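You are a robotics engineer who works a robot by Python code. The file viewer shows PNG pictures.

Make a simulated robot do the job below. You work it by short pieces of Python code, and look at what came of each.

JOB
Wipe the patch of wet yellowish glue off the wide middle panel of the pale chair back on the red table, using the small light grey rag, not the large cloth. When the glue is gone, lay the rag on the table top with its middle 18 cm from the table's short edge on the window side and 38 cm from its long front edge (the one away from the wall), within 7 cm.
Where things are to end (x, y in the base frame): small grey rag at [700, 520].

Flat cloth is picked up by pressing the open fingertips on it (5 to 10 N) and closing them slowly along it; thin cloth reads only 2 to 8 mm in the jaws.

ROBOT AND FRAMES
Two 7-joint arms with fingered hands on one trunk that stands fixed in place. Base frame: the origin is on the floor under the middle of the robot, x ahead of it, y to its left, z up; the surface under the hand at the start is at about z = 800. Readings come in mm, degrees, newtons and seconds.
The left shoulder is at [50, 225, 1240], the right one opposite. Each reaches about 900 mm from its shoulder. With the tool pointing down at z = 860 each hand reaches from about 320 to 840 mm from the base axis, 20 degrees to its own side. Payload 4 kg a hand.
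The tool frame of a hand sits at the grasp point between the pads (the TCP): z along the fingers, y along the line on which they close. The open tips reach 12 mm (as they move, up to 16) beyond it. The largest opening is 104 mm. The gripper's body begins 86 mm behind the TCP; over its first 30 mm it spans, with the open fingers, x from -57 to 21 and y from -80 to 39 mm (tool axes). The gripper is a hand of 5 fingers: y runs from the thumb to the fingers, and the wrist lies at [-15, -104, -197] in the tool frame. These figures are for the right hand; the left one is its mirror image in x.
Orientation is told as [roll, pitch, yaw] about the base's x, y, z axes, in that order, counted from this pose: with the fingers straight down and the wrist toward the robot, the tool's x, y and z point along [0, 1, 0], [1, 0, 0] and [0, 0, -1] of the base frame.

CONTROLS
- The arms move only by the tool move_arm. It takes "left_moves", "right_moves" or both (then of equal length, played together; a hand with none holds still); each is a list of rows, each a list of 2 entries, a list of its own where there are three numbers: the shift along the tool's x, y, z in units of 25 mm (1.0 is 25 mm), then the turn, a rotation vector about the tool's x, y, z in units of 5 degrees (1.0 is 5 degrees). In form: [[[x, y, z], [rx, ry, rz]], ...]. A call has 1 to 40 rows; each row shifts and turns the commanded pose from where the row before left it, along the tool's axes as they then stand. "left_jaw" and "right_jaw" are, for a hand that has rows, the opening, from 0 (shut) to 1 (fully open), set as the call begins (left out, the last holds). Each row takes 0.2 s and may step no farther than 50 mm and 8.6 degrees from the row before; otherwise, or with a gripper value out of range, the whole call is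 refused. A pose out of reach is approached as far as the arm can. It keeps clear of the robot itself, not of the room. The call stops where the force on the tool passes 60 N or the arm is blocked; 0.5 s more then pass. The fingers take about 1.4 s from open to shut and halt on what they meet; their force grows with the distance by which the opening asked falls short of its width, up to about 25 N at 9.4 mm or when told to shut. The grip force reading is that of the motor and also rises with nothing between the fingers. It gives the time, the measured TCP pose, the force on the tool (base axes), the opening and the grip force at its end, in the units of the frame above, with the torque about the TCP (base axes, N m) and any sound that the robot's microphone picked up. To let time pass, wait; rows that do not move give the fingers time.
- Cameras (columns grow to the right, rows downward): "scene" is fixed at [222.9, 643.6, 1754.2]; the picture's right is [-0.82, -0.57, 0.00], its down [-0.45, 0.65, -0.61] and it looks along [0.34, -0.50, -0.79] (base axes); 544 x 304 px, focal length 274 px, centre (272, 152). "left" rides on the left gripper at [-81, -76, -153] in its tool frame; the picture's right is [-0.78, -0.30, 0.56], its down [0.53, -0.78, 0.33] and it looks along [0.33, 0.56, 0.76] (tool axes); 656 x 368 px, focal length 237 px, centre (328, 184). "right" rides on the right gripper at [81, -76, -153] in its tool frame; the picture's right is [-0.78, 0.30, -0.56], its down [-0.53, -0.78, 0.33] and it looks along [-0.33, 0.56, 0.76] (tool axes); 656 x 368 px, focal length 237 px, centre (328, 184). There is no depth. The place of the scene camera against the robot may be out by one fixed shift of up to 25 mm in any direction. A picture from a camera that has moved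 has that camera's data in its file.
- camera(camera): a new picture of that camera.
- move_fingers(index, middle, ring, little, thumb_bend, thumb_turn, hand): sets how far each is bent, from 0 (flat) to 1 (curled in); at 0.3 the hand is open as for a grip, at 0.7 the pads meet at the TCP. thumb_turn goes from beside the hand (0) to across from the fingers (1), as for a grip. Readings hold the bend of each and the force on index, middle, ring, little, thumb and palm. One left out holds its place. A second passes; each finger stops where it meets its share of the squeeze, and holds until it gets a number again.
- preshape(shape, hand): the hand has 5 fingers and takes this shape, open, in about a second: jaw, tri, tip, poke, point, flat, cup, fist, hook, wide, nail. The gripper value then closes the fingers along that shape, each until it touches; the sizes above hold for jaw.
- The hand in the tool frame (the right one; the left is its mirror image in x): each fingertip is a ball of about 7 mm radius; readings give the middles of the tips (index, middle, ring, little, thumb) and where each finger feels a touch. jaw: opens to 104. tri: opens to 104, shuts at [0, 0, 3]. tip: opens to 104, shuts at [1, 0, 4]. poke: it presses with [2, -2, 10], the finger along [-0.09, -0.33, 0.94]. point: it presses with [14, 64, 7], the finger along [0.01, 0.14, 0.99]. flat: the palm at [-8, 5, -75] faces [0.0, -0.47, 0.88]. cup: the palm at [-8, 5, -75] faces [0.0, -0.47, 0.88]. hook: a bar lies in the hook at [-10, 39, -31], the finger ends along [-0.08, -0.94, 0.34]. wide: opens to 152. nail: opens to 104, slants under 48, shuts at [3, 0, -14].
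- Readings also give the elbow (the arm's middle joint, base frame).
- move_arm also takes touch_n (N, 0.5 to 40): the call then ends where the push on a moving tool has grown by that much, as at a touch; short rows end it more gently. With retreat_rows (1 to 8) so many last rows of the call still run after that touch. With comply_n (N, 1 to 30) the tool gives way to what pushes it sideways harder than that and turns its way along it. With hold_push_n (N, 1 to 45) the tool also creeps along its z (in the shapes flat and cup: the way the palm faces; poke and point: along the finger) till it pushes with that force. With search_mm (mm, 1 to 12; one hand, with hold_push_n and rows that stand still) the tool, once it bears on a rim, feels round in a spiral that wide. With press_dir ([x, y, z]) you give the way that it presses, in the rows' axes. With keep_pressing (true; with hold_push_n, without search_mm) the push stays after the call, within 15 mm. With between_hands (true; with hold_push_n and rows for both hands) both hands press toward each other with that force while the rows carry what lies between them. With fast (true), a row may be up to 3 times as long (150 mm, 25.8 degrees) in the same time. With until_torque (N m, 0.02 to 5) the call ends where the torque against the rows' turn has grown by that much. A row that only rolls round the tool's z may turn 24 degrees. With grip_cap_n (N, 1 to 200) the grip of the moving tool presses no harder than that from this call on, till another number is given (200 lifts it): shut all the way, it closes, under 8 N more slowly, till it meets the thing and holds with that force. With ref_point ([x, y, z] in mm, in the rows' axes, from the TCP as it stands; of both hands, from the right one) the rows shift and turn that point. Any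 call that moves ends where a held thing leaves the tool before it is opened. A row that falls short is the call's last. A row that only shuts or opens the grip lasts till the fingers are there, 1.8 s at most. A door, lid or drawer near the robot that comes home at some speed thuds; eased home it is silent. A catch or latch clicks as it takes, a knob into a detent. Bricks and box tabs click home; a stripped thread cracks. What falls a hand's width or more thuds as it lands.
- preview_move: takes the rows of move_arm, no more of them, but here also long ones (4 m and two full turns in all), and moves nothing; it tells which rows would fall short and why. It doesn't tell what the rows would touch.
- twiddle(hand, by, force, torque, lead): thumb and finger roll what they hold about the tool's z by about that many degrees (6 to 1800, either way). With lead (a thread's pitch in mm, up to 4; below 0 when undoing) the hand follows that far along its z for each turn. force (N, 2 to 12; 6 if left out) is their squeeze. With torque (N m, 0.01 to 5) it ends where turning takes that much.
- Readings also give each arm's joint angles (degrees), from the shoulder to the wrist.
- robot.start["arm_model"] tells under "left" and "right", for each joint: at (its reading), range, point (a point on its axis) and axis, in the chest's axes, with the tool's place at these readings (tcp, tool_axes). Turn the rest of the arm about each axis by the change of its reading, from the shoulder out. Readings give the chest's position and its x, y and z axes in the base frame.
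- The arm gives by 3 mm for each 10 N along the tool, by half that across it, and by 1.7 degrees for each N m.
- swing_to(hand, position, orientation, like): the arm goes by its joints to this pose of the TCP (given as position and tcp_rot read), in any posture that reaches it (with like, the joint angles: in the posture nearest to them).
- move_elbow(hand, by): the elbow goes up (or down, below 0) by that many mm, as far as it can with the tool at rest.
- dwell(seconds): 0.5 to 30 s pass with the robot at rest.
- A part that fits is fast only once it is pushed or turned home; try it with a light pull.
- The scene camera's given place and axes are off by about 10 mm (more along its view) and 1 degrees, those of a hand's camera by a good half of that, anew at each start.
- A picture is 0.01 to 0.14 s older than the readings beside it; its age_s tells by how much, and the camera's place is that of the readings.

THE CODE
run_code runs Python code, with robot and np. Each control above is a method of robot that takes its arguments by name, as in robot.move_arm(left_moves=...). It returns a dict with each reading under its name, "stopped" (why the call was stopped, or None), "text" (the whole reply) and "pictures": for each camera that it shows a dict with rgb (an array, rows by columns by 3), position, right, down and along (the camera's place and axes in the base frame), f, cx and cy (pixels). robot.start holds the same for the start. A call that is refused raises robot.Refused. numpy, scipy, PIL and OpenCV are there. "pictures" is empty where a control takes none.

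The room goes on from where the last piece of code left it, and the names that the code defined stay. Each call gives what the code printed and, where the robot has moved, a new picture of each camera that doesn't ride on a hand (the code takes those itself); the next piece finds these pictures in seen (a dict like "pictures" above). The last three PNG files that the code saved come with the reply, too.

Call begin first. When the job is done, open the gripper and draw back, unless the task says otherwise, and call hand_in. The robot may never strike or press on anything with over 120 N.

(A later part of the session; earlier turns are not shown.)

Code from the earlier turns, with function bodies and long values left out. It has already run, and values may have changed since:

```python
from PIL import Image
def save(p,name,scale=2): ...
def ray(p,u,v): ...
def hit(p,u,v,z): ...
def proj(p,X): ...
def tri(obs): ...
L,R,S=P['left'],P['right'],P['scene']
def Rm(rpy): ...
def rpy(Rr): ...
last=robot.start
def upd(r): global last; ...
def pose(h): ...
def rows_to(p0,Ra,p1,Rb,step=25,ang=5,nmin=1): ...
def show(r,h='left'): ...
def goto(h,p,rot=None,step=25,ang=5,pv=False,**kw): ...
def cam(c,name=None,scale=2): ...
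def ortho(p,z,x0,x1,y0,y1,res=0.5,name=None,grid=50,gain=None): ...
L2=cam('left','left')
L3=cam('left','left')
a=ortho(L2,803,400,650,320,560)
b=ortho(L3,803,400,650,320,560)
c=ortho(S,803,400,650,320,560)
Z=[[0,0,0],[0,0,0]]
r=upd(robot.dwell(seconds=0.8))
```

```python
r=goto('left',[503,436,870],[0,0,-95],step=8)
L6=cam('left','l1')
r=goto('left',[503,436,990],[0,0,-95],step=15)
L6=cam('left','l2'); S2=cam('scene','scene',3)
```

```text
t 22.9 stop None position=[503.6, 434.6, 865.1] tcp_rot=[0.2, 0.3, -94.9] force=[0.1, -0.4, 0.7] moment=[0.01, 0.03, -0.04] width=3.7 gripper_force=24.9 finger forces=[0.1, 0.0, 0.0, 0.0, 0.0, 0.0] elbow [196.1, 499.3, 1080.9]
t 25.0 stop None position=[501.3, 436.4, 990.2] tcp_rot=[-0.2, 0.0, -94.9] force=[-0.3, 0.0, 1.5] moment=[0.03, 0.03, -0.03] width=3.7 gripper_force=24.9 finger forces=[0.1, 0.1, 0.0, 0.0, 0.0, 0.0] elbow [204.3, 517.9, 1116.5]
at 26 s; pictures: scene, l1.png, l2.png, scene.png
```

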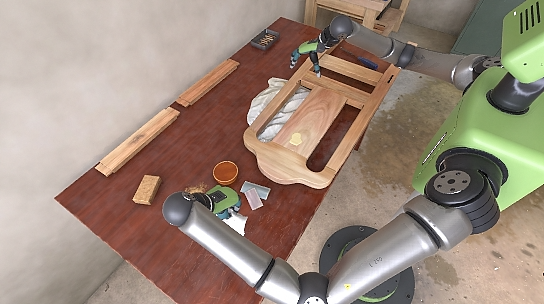

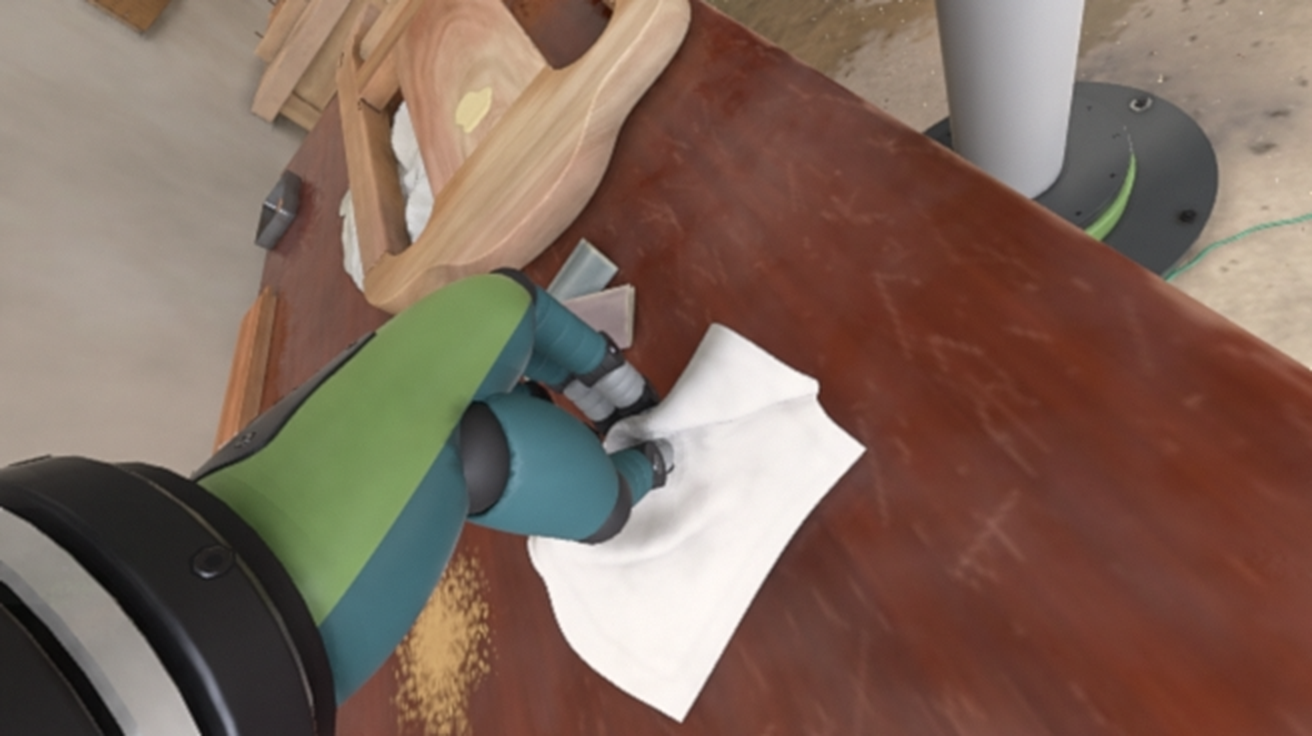

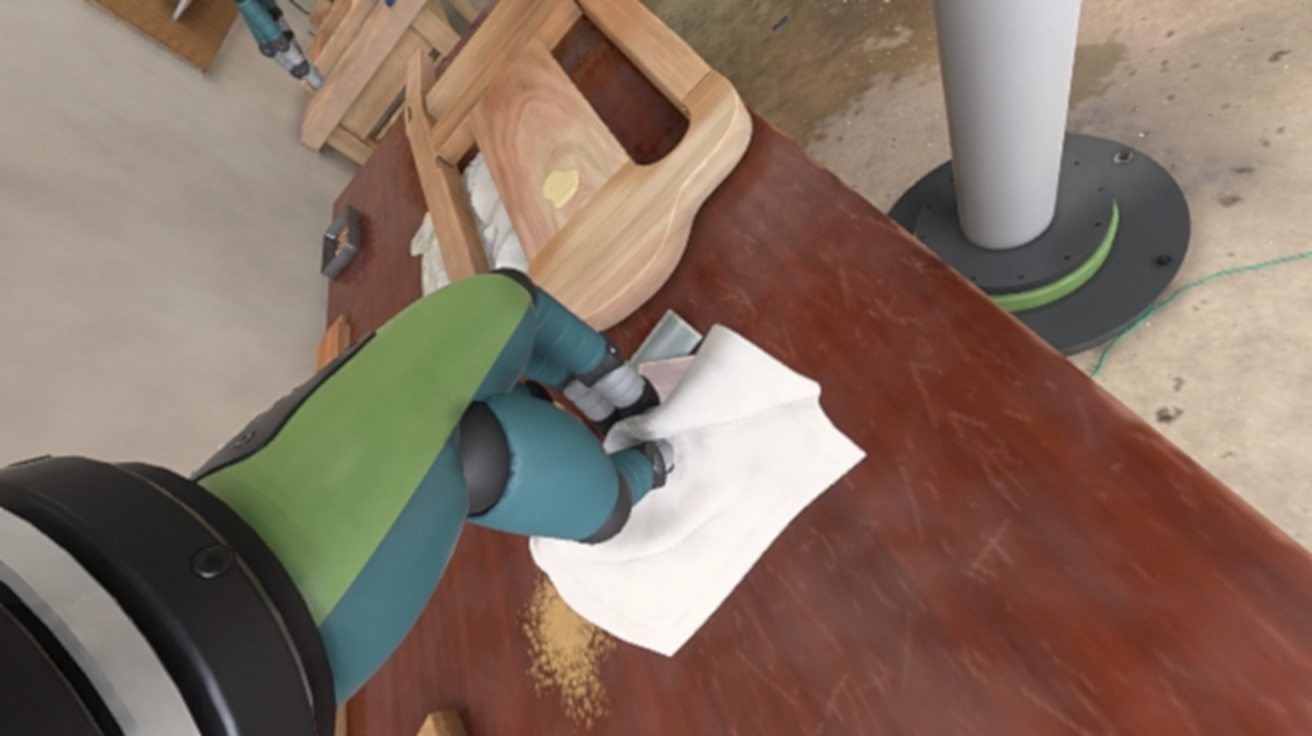

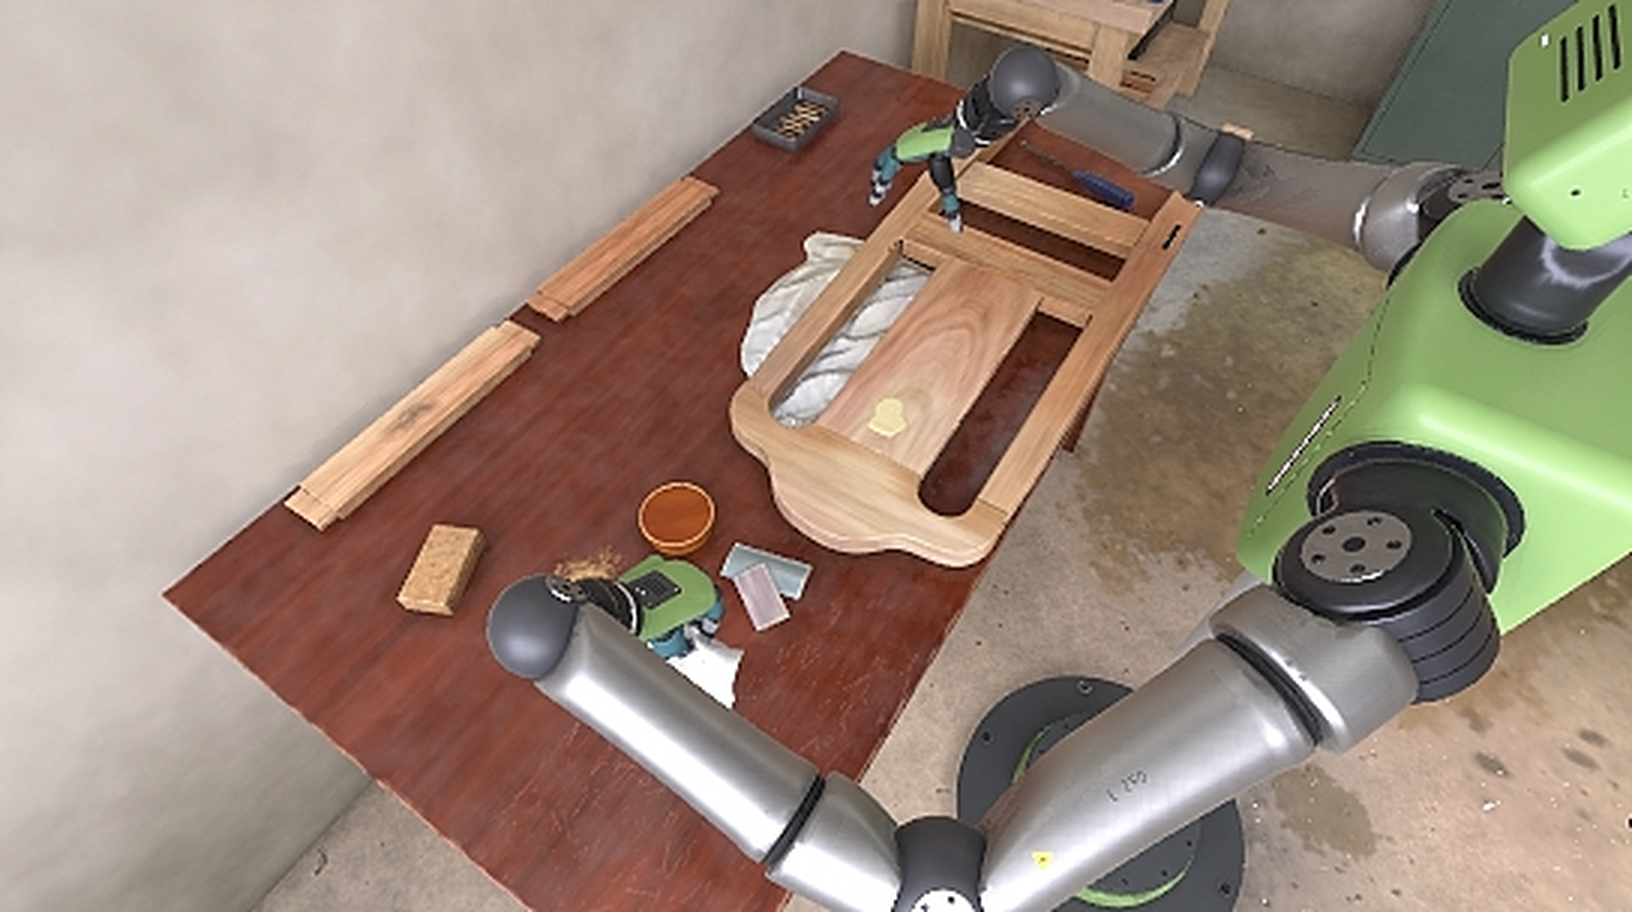

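```python
r=goto('right',[560,-150,980],[0,0,10])
R1=cam('right','r1')
goto('right',[540,-260,960],[0,0,60],pv=True)
r=goto('right',[540,-260,960],[0,0,60])
R2=cam('right','r2')
```

```text
t 27.2 stop None position=[559.5, -150.1, 978.4] tcp_rot=[-0.2, -0.3, 10.0] force=[-0.2, 0.0, 0.0] moment=[0.04, -0.03, 0.0] width=103.4 gripper_force=0.0 finger forces=[0.0, 0.0, 0.0, 0.0, 0.1, 0.0] elbow [269.4, -429.8, 1061.8]
every row is in reach
right fingertips at the last pose, as now bent (base frame): [[564.0, -206.0, 958.0], [579.0, -214.0, 957.0], [594.0, -222.0, 961.0], [606.0, -232.0, 980.0], [511.0, -311.0, 959.0]]
t 30.0 stop None position=[540.2, -259.5, 961.3] tcp_rot=[0.2, -0.3, 59.9] force=[-0.8, 0.2, 0.7] moment=[0.02, -0.01, 0.0] width=103.4 gripper_force=0.0 finger forces=[0.0, 0.0, 0.1, 0.0, 0.0, 0.1] elbow [207.5, -502.7, 1100.1]
at 30 s; pictures: scene, r1.png, r2.png
```

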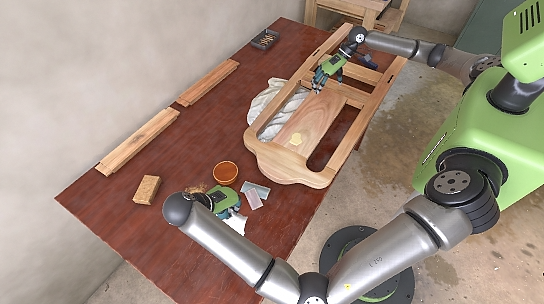

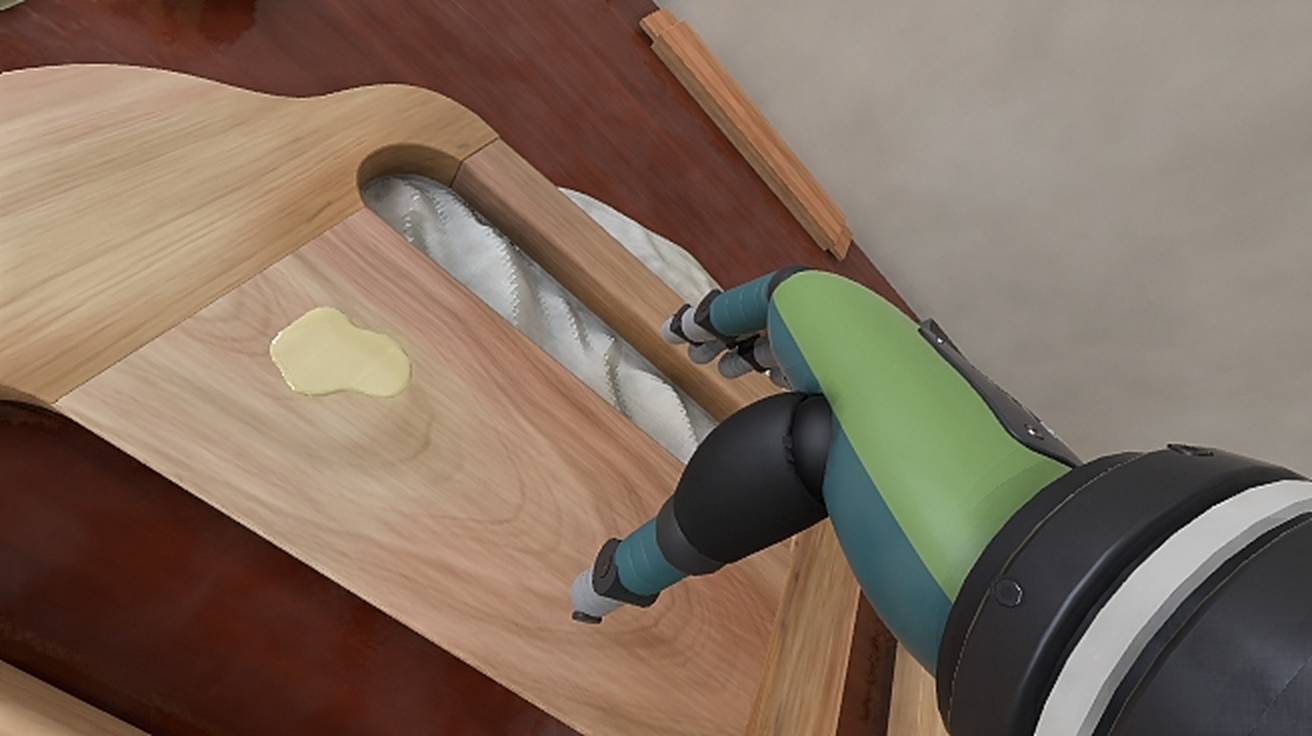

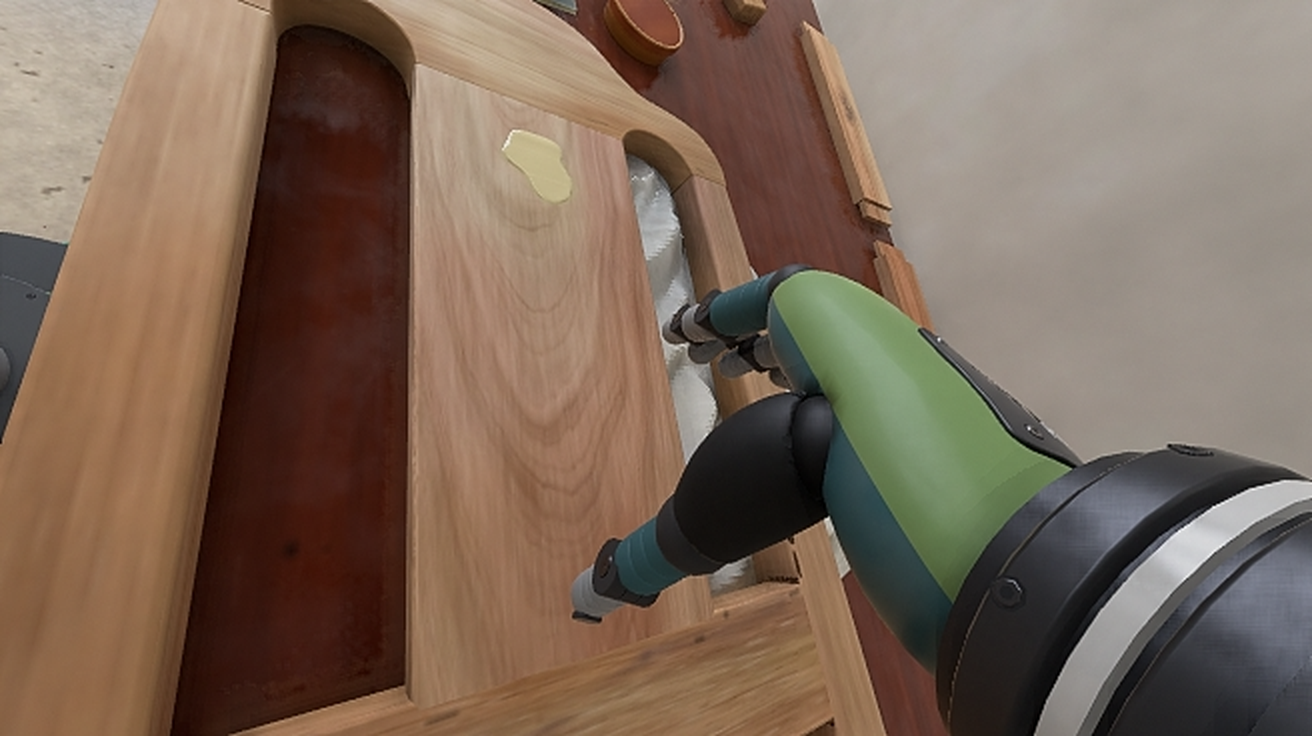

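```python
print('corner far',tri([(R,196/2,321/2),(R1,365/2,207/2),(R2,622/2,139/2)]))
print('corner near',tri([(R1,55/2,402/2),(R2,415/2,64/2)]))
print('joint',tri([(R,343/2,211/2),(R1,499/2,137/2),(R2,724/2,184/2)]))
def gluemask(p):
    a=np.asarray(p['rgb']).astype(float); return (a[...,1]/(a[...,0]+1)>0.93)&(a[...,2]/(a[...,1]+1)<0.8)&(a[...,1]>140)
from scipy import ndimage as ndi
obs=[]
for p in [R,R1,R2]:
    m=gluemask(p); lab,n=ndi.label(ndi.binary_opening(m,iterations=1)); k=np.argmax(np.bincount(lab.ravel())[1:])+1
    v,u=np.nonzero(lab==k); obs.append((p,u.mean()+.5,v.mean()+.5)); print(len(u),u.mean(),v.mean())
print(tri(obs))
a=ortho(R1,843,430,690,-170,110); b=ortho(R2,843,430,690,-170,110)
Image.fromarray(np.hstack([a,b])).save('o.png')
```

```text
corner far (array([634.1,  41.7, 845.8]), [4.7, 1.8, 3.6])
corner near (array([467.9,  37.1, 843.5]), [9.3, 4.5])
joint (array([755.8,  35.6, 847.8]), [4.0, 1.4, 3.6])
9067 451.7142384471159 207.88121760229404
8888 451.31289378937896 206.56086858685867
5084 450.4543666404406 190.38355625491738
(array([ 651.7, -247.2, 1048.3]), [76.4, 40.6, 55.0])
at 30 s; pictures: o.png
```

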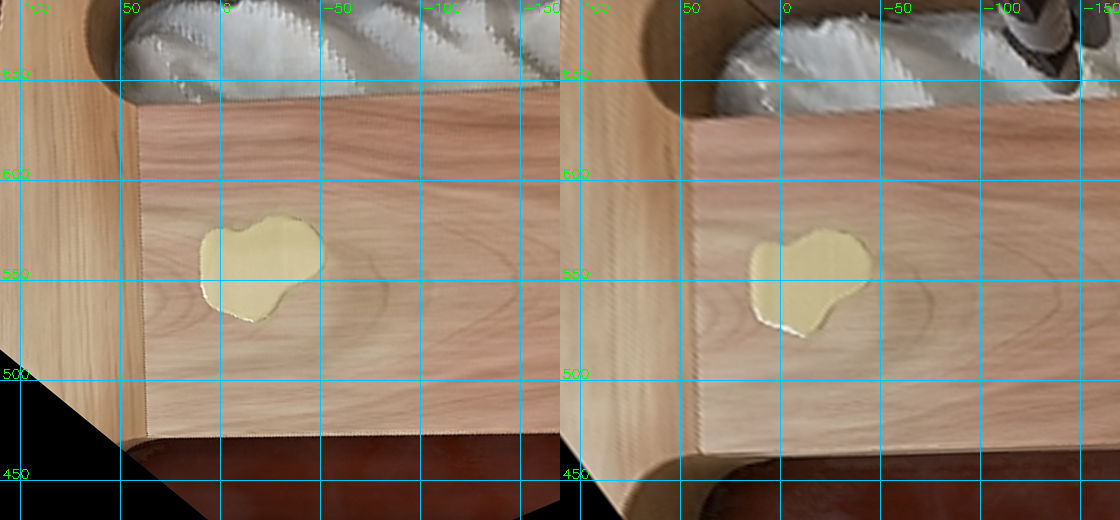

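```python
goto('right',[560,-290,960],[0,-35,70],pv=True)
r=goto('right',[560,-290,960],[0,-35,70]); print(r['right_joint angles'])
r=goto('left',[555,-10,1010],[0,0,-90],step=20); print(r['left_joint angles'])
R3=cam('right','r1'); L7=cam('left','l1')
```

```text
every row is in reach
right fingertips at the last pose, as now bent (base frame): [[571.0, -241.0, 990.0], [588.0, -246.0, 990.0], [603.0, -254.0, 993.0], [613.0, -271.0, 1007.0], [544.0, -334.0, 924.0]]
t 32.0 stop None position=[561.0, -289.9, 958.9] tcp_rot=[0.1, -34.8, 70.0] force=[0.2, -0.3, 0.5] moment=[0.01, 0.01, -0.01] width=103.6 gripper_force=0.1 finger forces=[0.0, 0.0, 0.1, 0.0, 0.0, 0.1] elbow [177.3, -490.6, 1049.2]
[28.9, 50.5, -22.0, 78.1, 122.7, -68.5, -77.7]
t 37.0 stop None position=[555.2, -10.1, 1012.3] tcp_rot=[0.3, -0.1, -90.2] force=[2.4, 4.4, 6.3] moment=[-0.03, 0.02, 0.05] width=3.4 gripper_force=25.0 finger forces=[0.0, 0.0, 0.0, 0.1, 0.0, 0.0] elbow [351.1, 308.1, 1080.8]
[60.3, 16.3, -48.0, 82.7, 78.1, -85.7, -38.2]
at 38 s; pictures: scene, r1.png, l1.png
```

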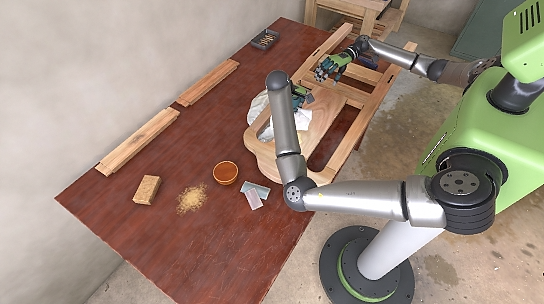

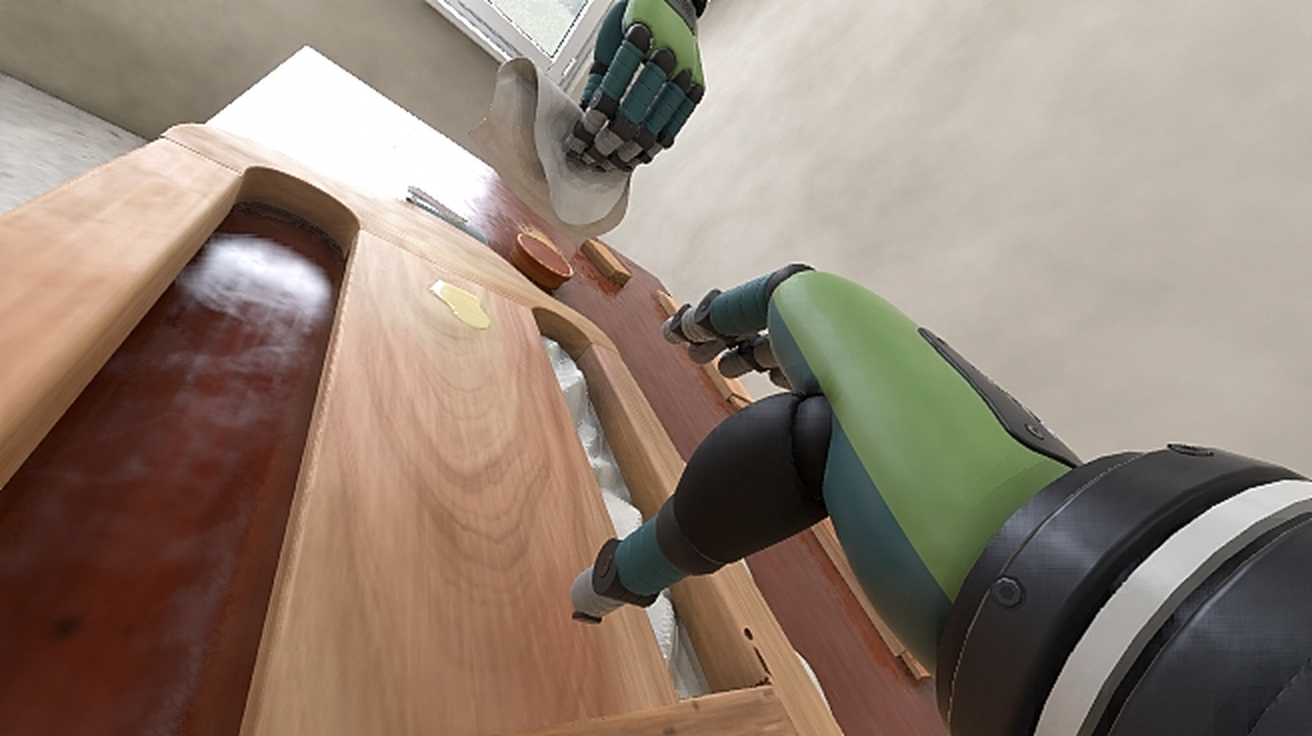

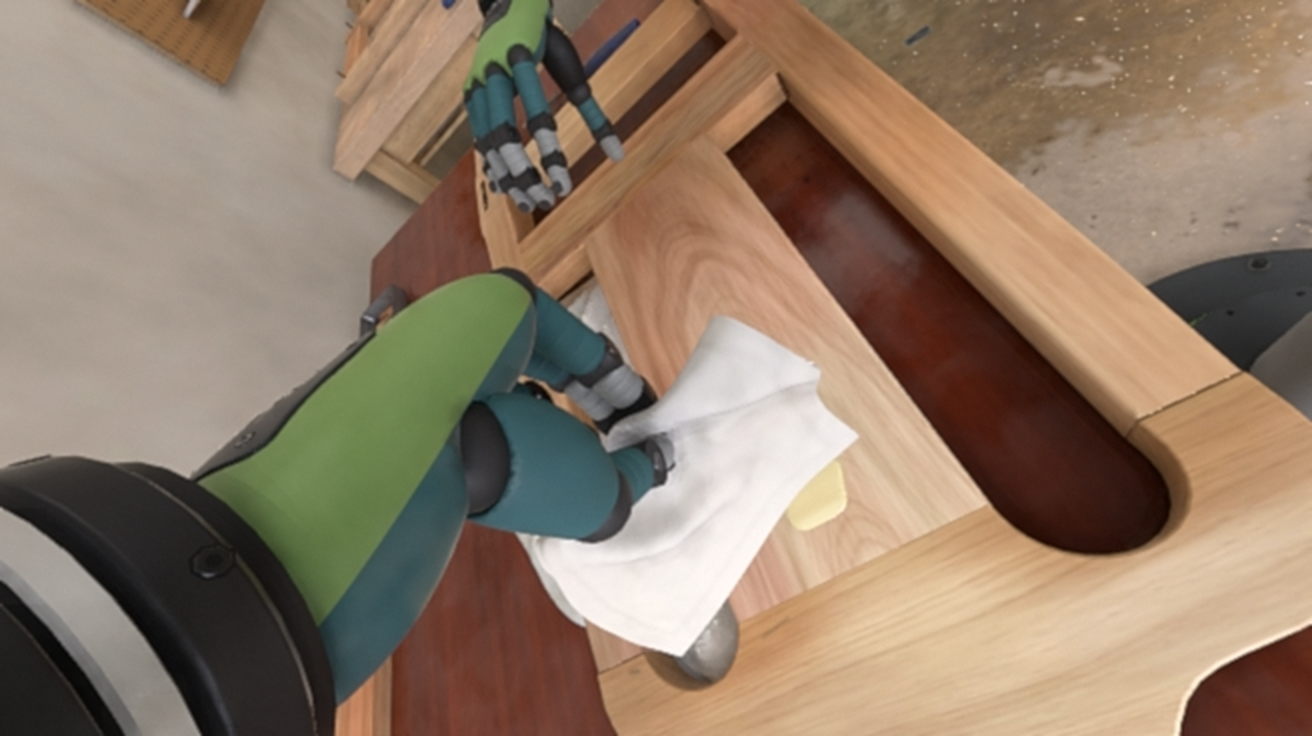

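```python
r=upd(robot.dwell(seconds=1)); show(r)
def crop(p,X,half=80,scale=5):
    u,v=proj(p,X); im=Image.fromarray(np.asarray(p['rgb']).astype(np.uint8))
    u=int(np.clip(u,half,im.width-half)); v=int(np.clip(v,half,im.height-half))
    return np.array(im.crop((u-half,v-half,u+half,v+half)).resize((2*half*scale,)*2,Image.LANCZOS))
r=goto('left',[555,-95,920],[0,0,-90],step=15)
r=upd(robot.dwell(seconds=0.5)); show(r)
R4=cam('right','r1'); L8=cam('left','l1')
```

```text
t 41.3 stop None position=[556.3, -10.1, 1011.4] tcp_rot=[0.3, -0.2, -90.2] force=[0.6, 0.8, 0.2] moment=[0.01, 0.02, -0.05] width=3.4 gripper_force=25.1 finger forces=[0.0, 0.0, 0.0, 0.1, 0.0, 0.0] elbow [351.1, 308.1, 1080.8]
t 43.8 stop None position=[553.7, -93.8, 919.0] tcp_rot=[0.0, 0.5, -90.1] force=[-0.4, -0.4, -0.7] moment=[0.01, 0.03, 0.02] width=3.4 gripper_force=25.1 finger forces=[0.0, 0.0, 0.1, 0.0, 0.1, 0.1] elbow [346.6, 244.6, 1054.7]
t 44.3 stop None position=[553.7, -93.8, 919.0] tcp_rot=[0.0, 0.5, -90.1] force=[0.2, 0.3, -0.2] moment=[0.02, 0.0, -0.01] width=3.4 gripper_force=24.6 finger forces=[0.1, 0.1, 0.1, 0.1, 0.1, 0.0] elbow [346.6, 244.6, 1054.7]
at 45 s; pictures: scene, r1.png, l1.png
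```

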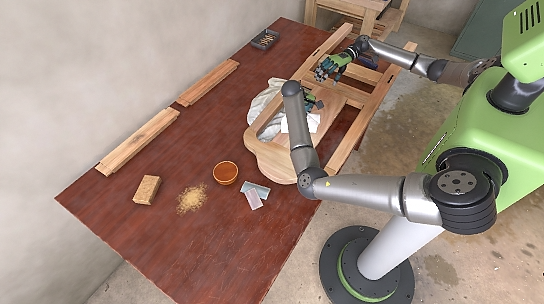

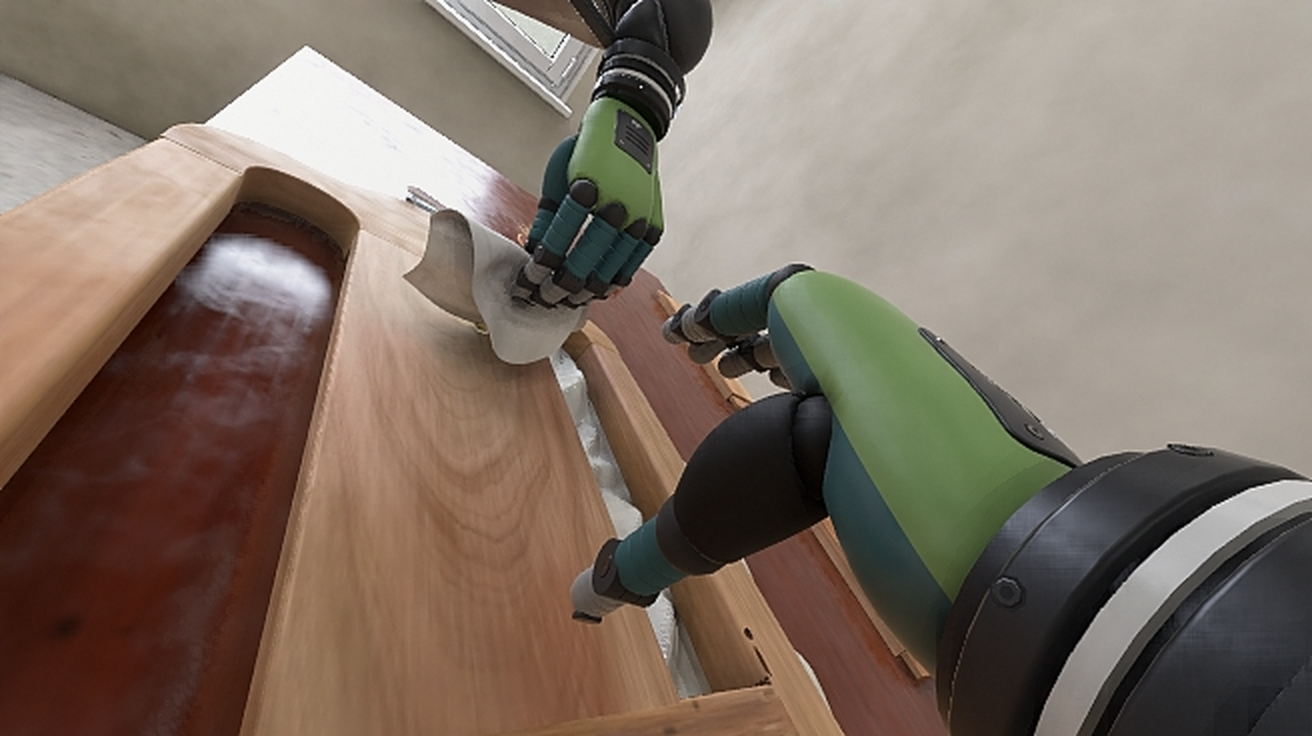

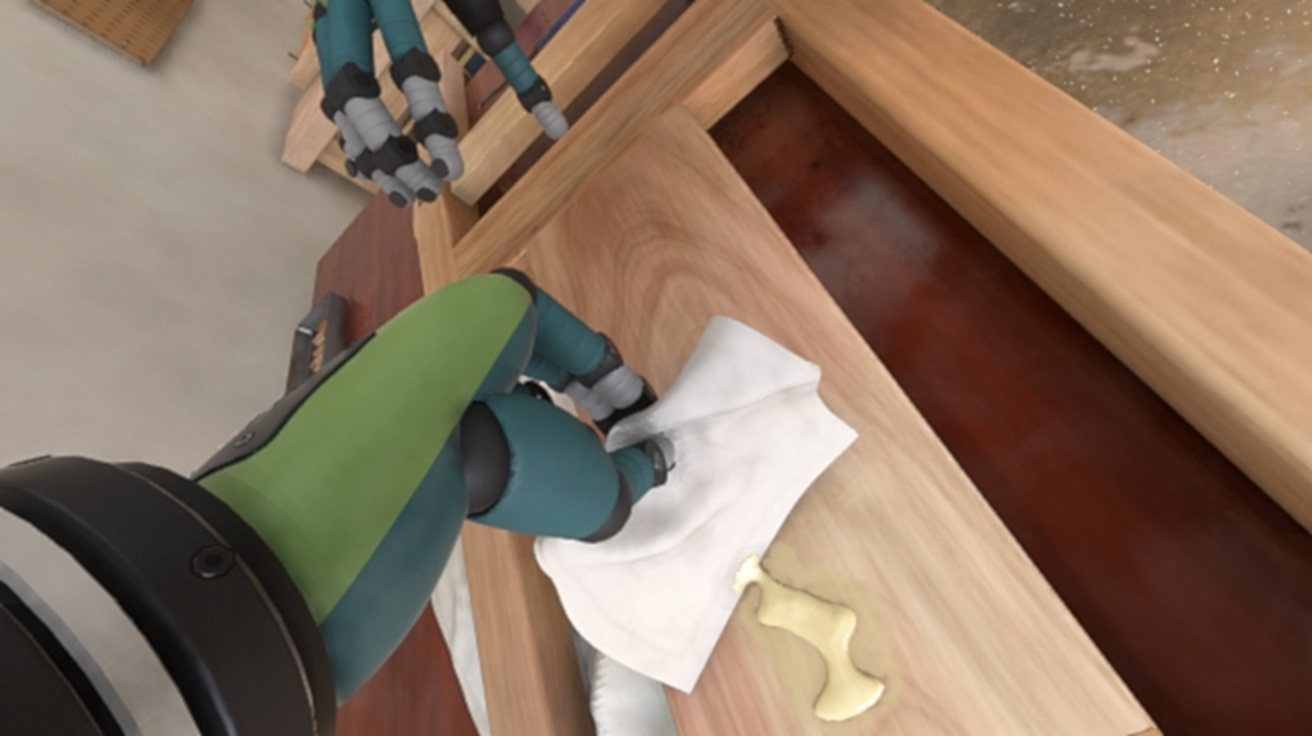

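```python
r=goto('left',[553,-90,885],[0,0,-90],step=8,touch_n=4)
r=upd(robot.move_arm(left_moves=[[[0,0,0.1],[0,0,0]]]*16,touch_n=4)); show(r); print(r['left_fingertips'])
R5=cam('right','r1'); L9=cam('left','l1')
Image.fromarray(crop(R5,[555,-90,860],60,6)).save('c.png')
```

```text
t 46.9 stop None position=[553.4, -91.6, 886.2] tcp_rot=[-0.1, -0.3, -90.0] force=[0.6, -0.1, -0.3] moment=[0.01, 0.0, -0.02] width=3.4 gripper_force=25.0 finger forces=[0.0, 0.0, 0.0, 0.0, 0.0, 0.0] elbow [335.2, 247.4, 1038.8]
t 49.9 stop stopped in row 12 (left hand): the force on the tool changed by as much as was asked; the commanded pose now lies on the row's line, as far along as the tool got position=[553.0, -90.0, 861.0] tcp_rot=[-0.1, -0.3, -90.1] force=[-0.6, 0.6, 0.3] moment=[-0.02, 0.02, -0.02] width=3.4 gripper_force=24.9 finger forces=[0.0, 0.0, 0.0, 0.0, 0.0, 0.0] elbow [331.0, 241.5, 1029.0]
[[-2.3, 10.9, 3.8], [10.2, 8.3, 3.5], [27.0, 3.7, 0.3], [43.0, 4.8, -11.3], [1.3, -1.1, -0.3]]
at 50 s; pictures: scene, r1.png, l1.png, c.png
```

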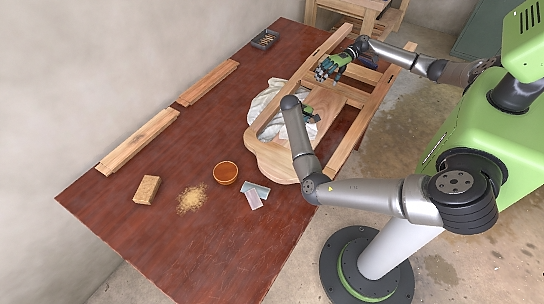

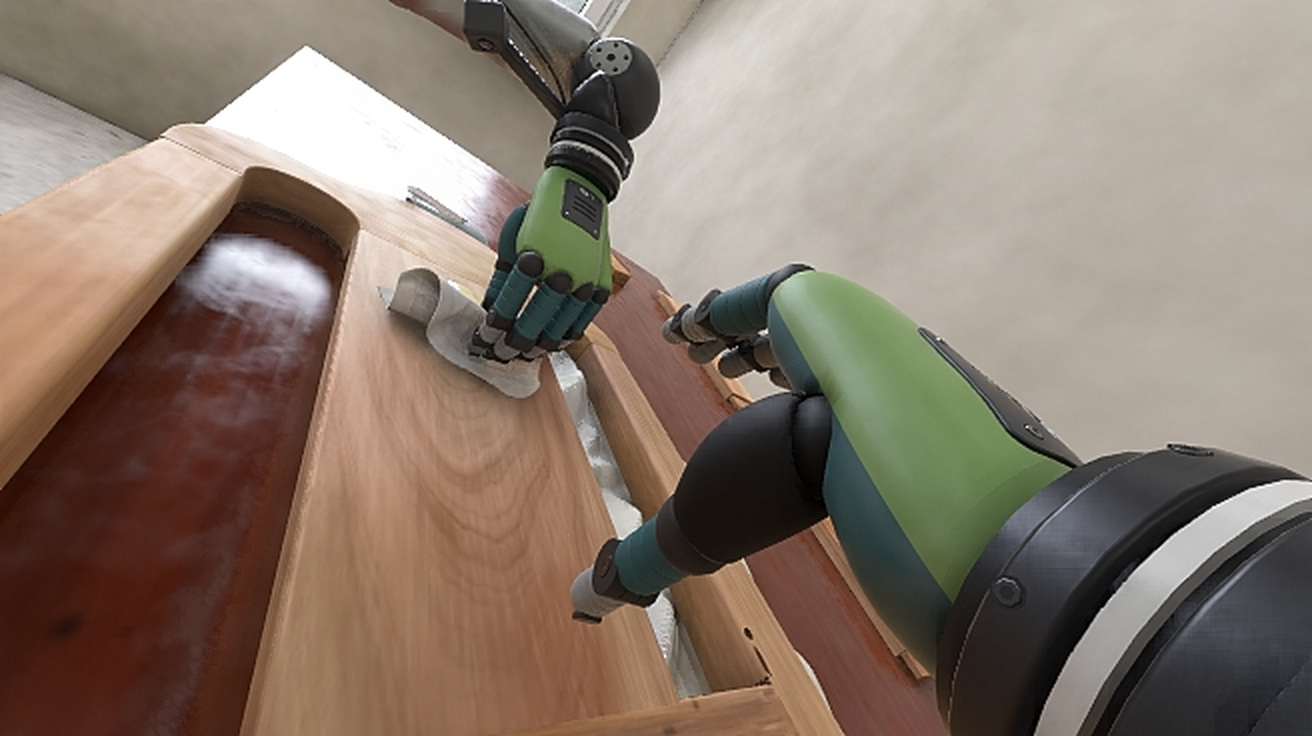

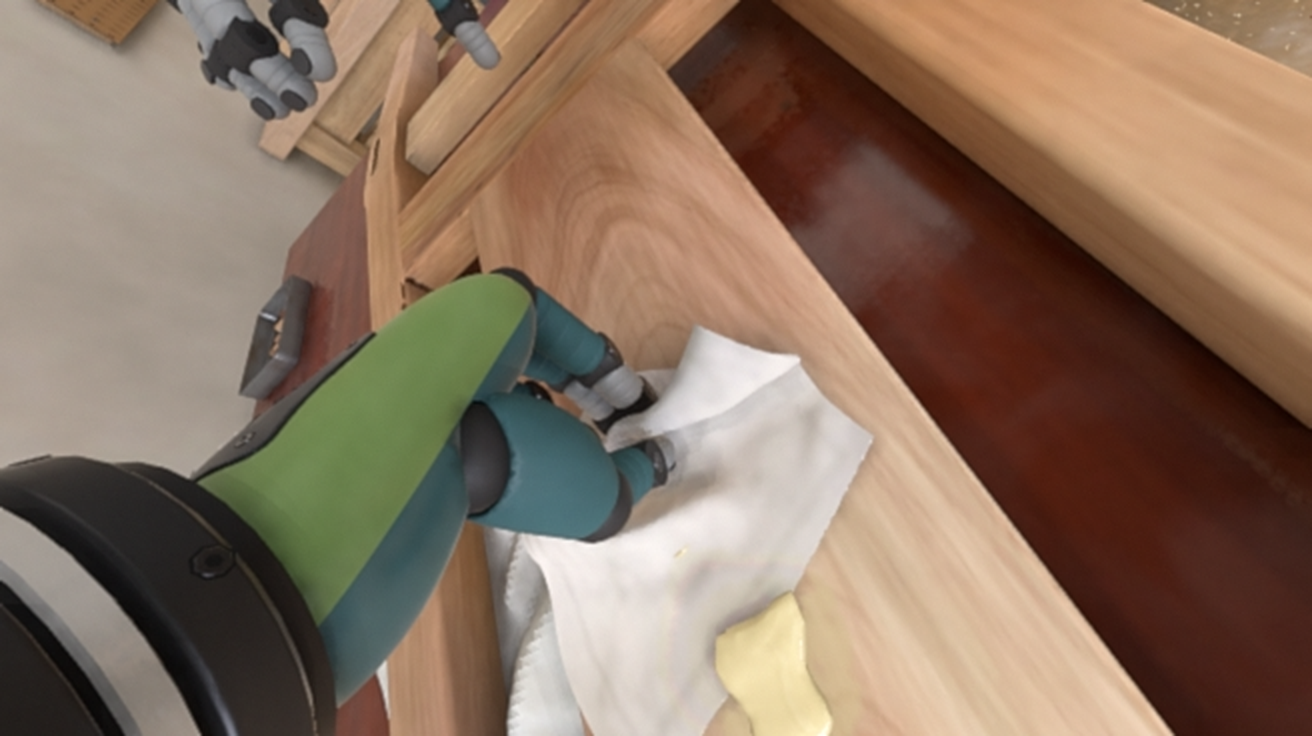

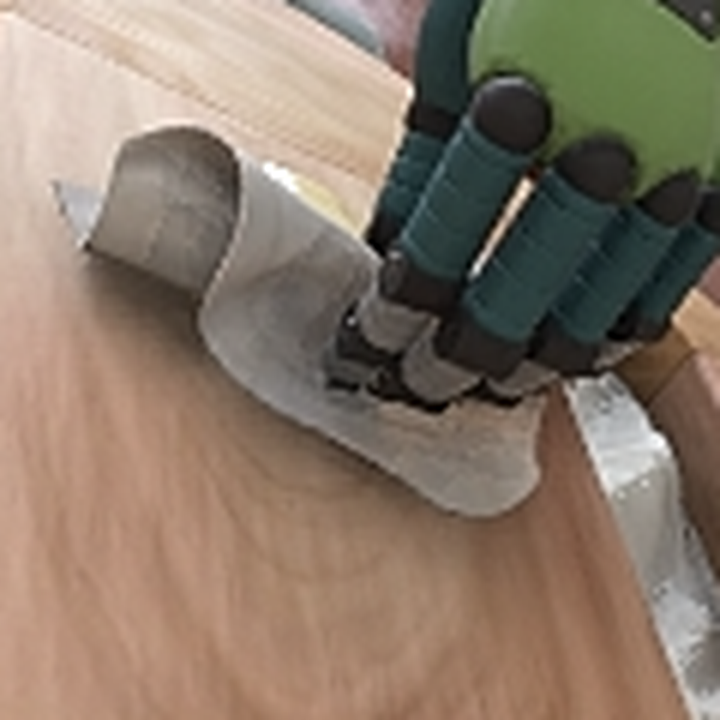

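```python
def stroke(pts,push=5,step=8,h='left',pre=0):
    p0,Ra=pose(h); rows=[Z]*pre; c=p0[:2].copy()
    for q in pts:
        d=np.array(q,float)-c; n=max(1,int(np.ceil(np.linalg.norm(d)/step)))
        t=Ra.T@np.array([d[0],d[1],0])/n/25; t[2]=0
        rows=rows+[[t.tolist(),[0,0,0]]]*n; c=np.array(q,float)
    assert len(rows)<=40,len(rows)
    r=upd(robot.move_arm(**{h+'_moves':rows},hold_push_n=push)); show(r,h); return r
r=stroke([],pre=4)
r=stroke([(550,-35)],step=6)
La=cam('left','l1')
r=stroke([(548,22)],step=6)
Ra_=cam('right','r1'); Lb=cam('left','l2')
```

```text
t 51.4 stop None position=[553.1, -90.2, 860.7] tcp_rot=[-0.1, -0.6, -90.2] force=[-0.4, 1.0, 5.8] moment=[-0.05, 0.02, -0.02] width=3.4 gripper_force=24.9 finger forces=[0.3, 0.1, 0.0, 0.1, 0.0, 0.1] elbow [326.2, 241.4, 1030.0]
t 54.0 stop None position=[550.9, -36.9, 857.0] tcp_rot=[-0.1, -0.6, -90.2] force=[0.8, -0.1, 3.5] moment=[-0.11, 0.03, 0.02] width=3.4 gripper_force=25.2 finger forces=[0.1, 0.0, 0.0, 0.1, 0.0, 0.0] elbow [319.0, 284.7, 1021.9]
t 57.0 stop None position=[547.1, 22.8, 854.3] tcp_rot=[-0.1, -0.6, -90.2] force=[0.3, -1.2, 2.9] moment=[-0.06, -0.01, 0.0] width=3.4 gripper_force=24.9 finger forces=[0.0, 0.0, 0.0, 0.0, 0.1, 0.0] elbow [305.0, 329.6, 1019.3]
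at 58 s; pictures: scene, l1.png, r1.png, l2.png
```

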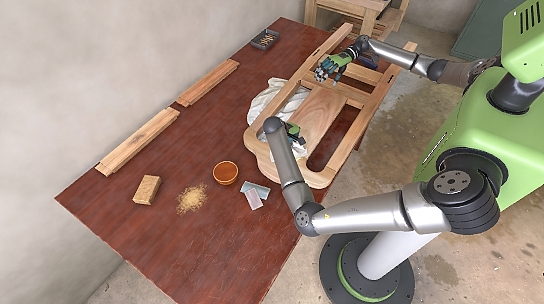

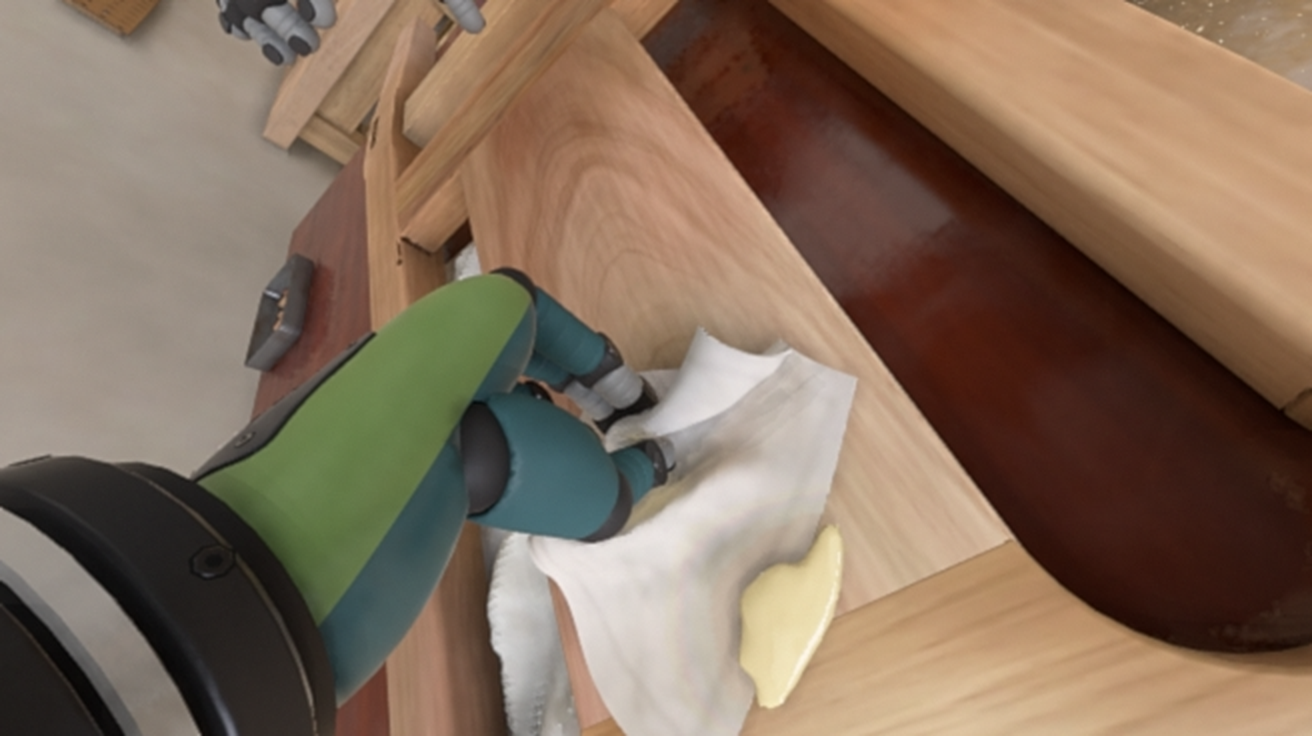

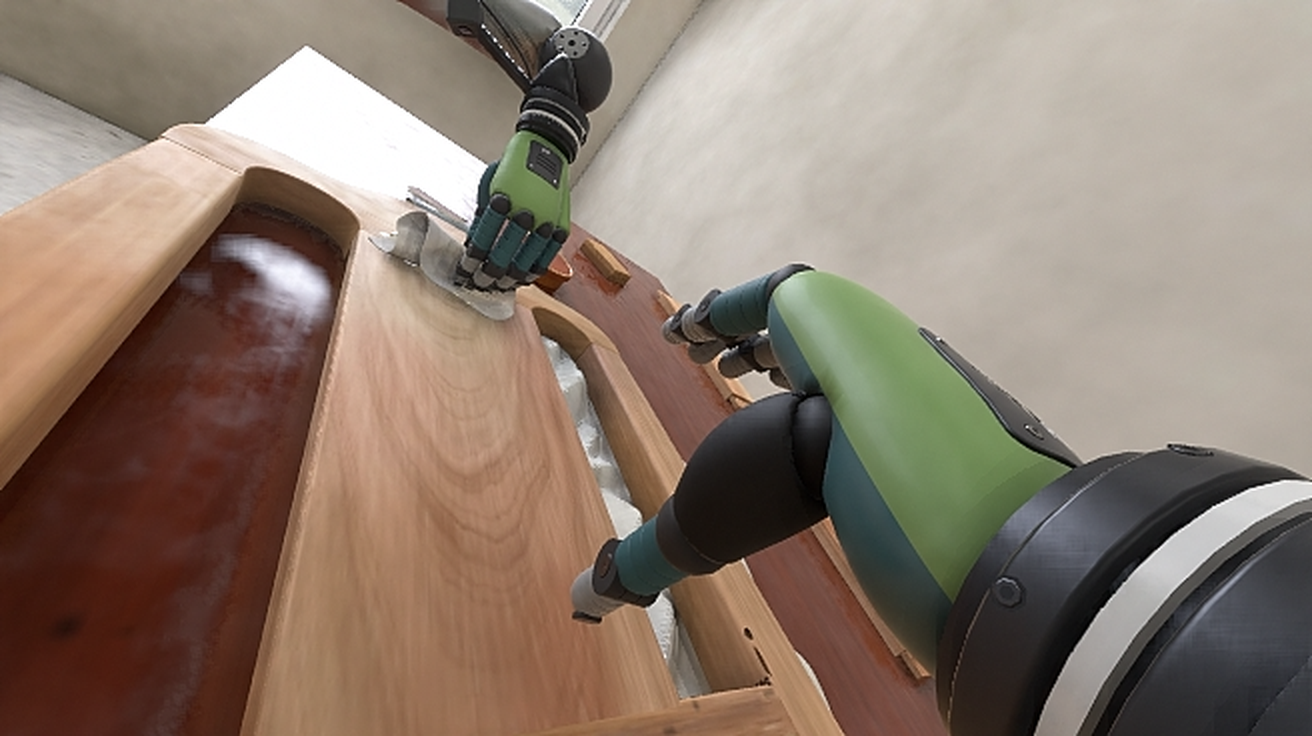

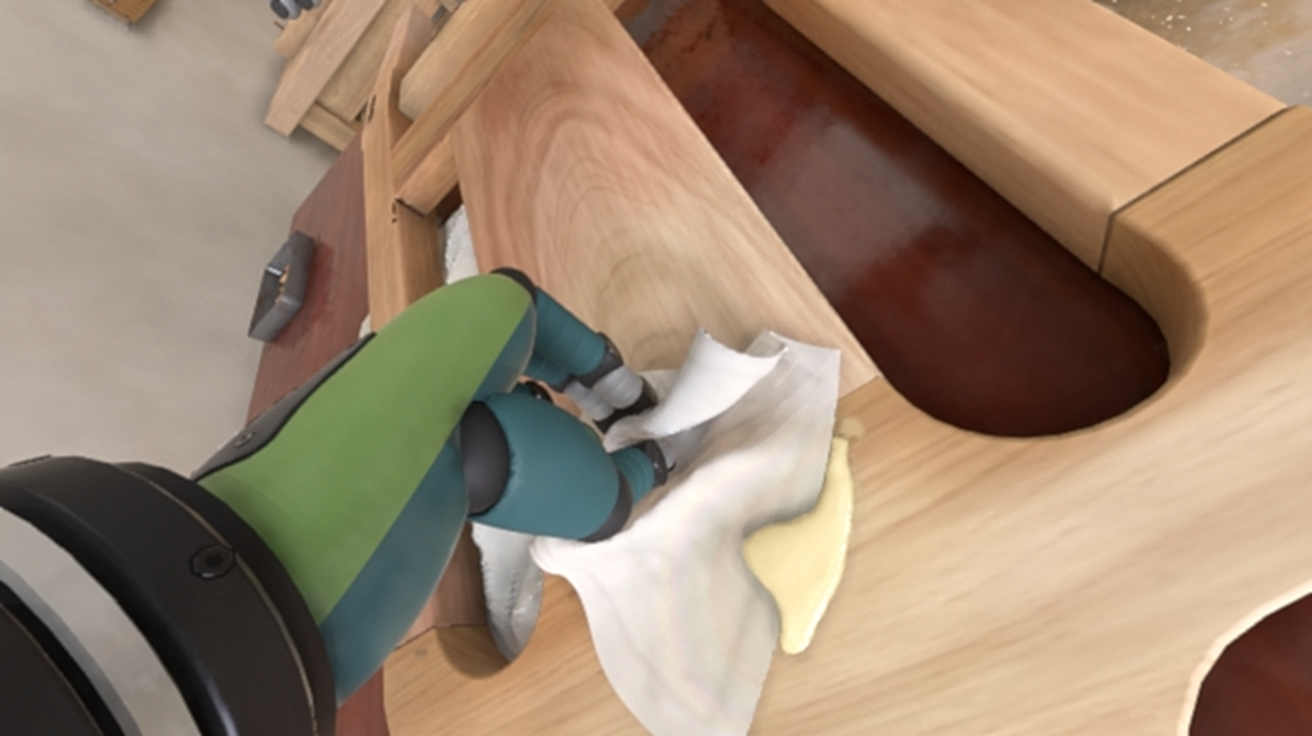

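```python
r=goto('left',[547,22,975],[0,0,-90],step=10)
Lc=cam('left','l1')
r=goto('left',[600,-40,1000],[0,0,-90],step=15)
Ld=cam('left','l2'); Rb_=cam('right','r1')
```

```text
t 61.6 stop None position=[547.0, 22.4, 971.8] tcp_rot=[0.0, 0.0, -89.7] force=[0.3, 0.2, 0.3] moment=[0.02, 0.03, 0.02] width=3.4 gripper_force=25.0 finger forces=[0.1, 0.1, 0.0, 0.1, 0.1, 0.0] elbow [329.4, 334.9, 1059.6]
t 63.5 stop None position=[599.8, -41.1, 1002.0] tcp_rot=[0.1, 0.3, -89.7] force=[0.1, 0.1, -0.3] moment=[0.02, -0.02, 0.01] width=3.4 gripper_force=24.8 finger forces=[0.0, 0.0, 0.0, 0.1, 0.0, 0.0] elbow [369.1, 260.2, 1097.9]
at 64 s; pictures: scene, l1.png, l2.png, r1.png
```

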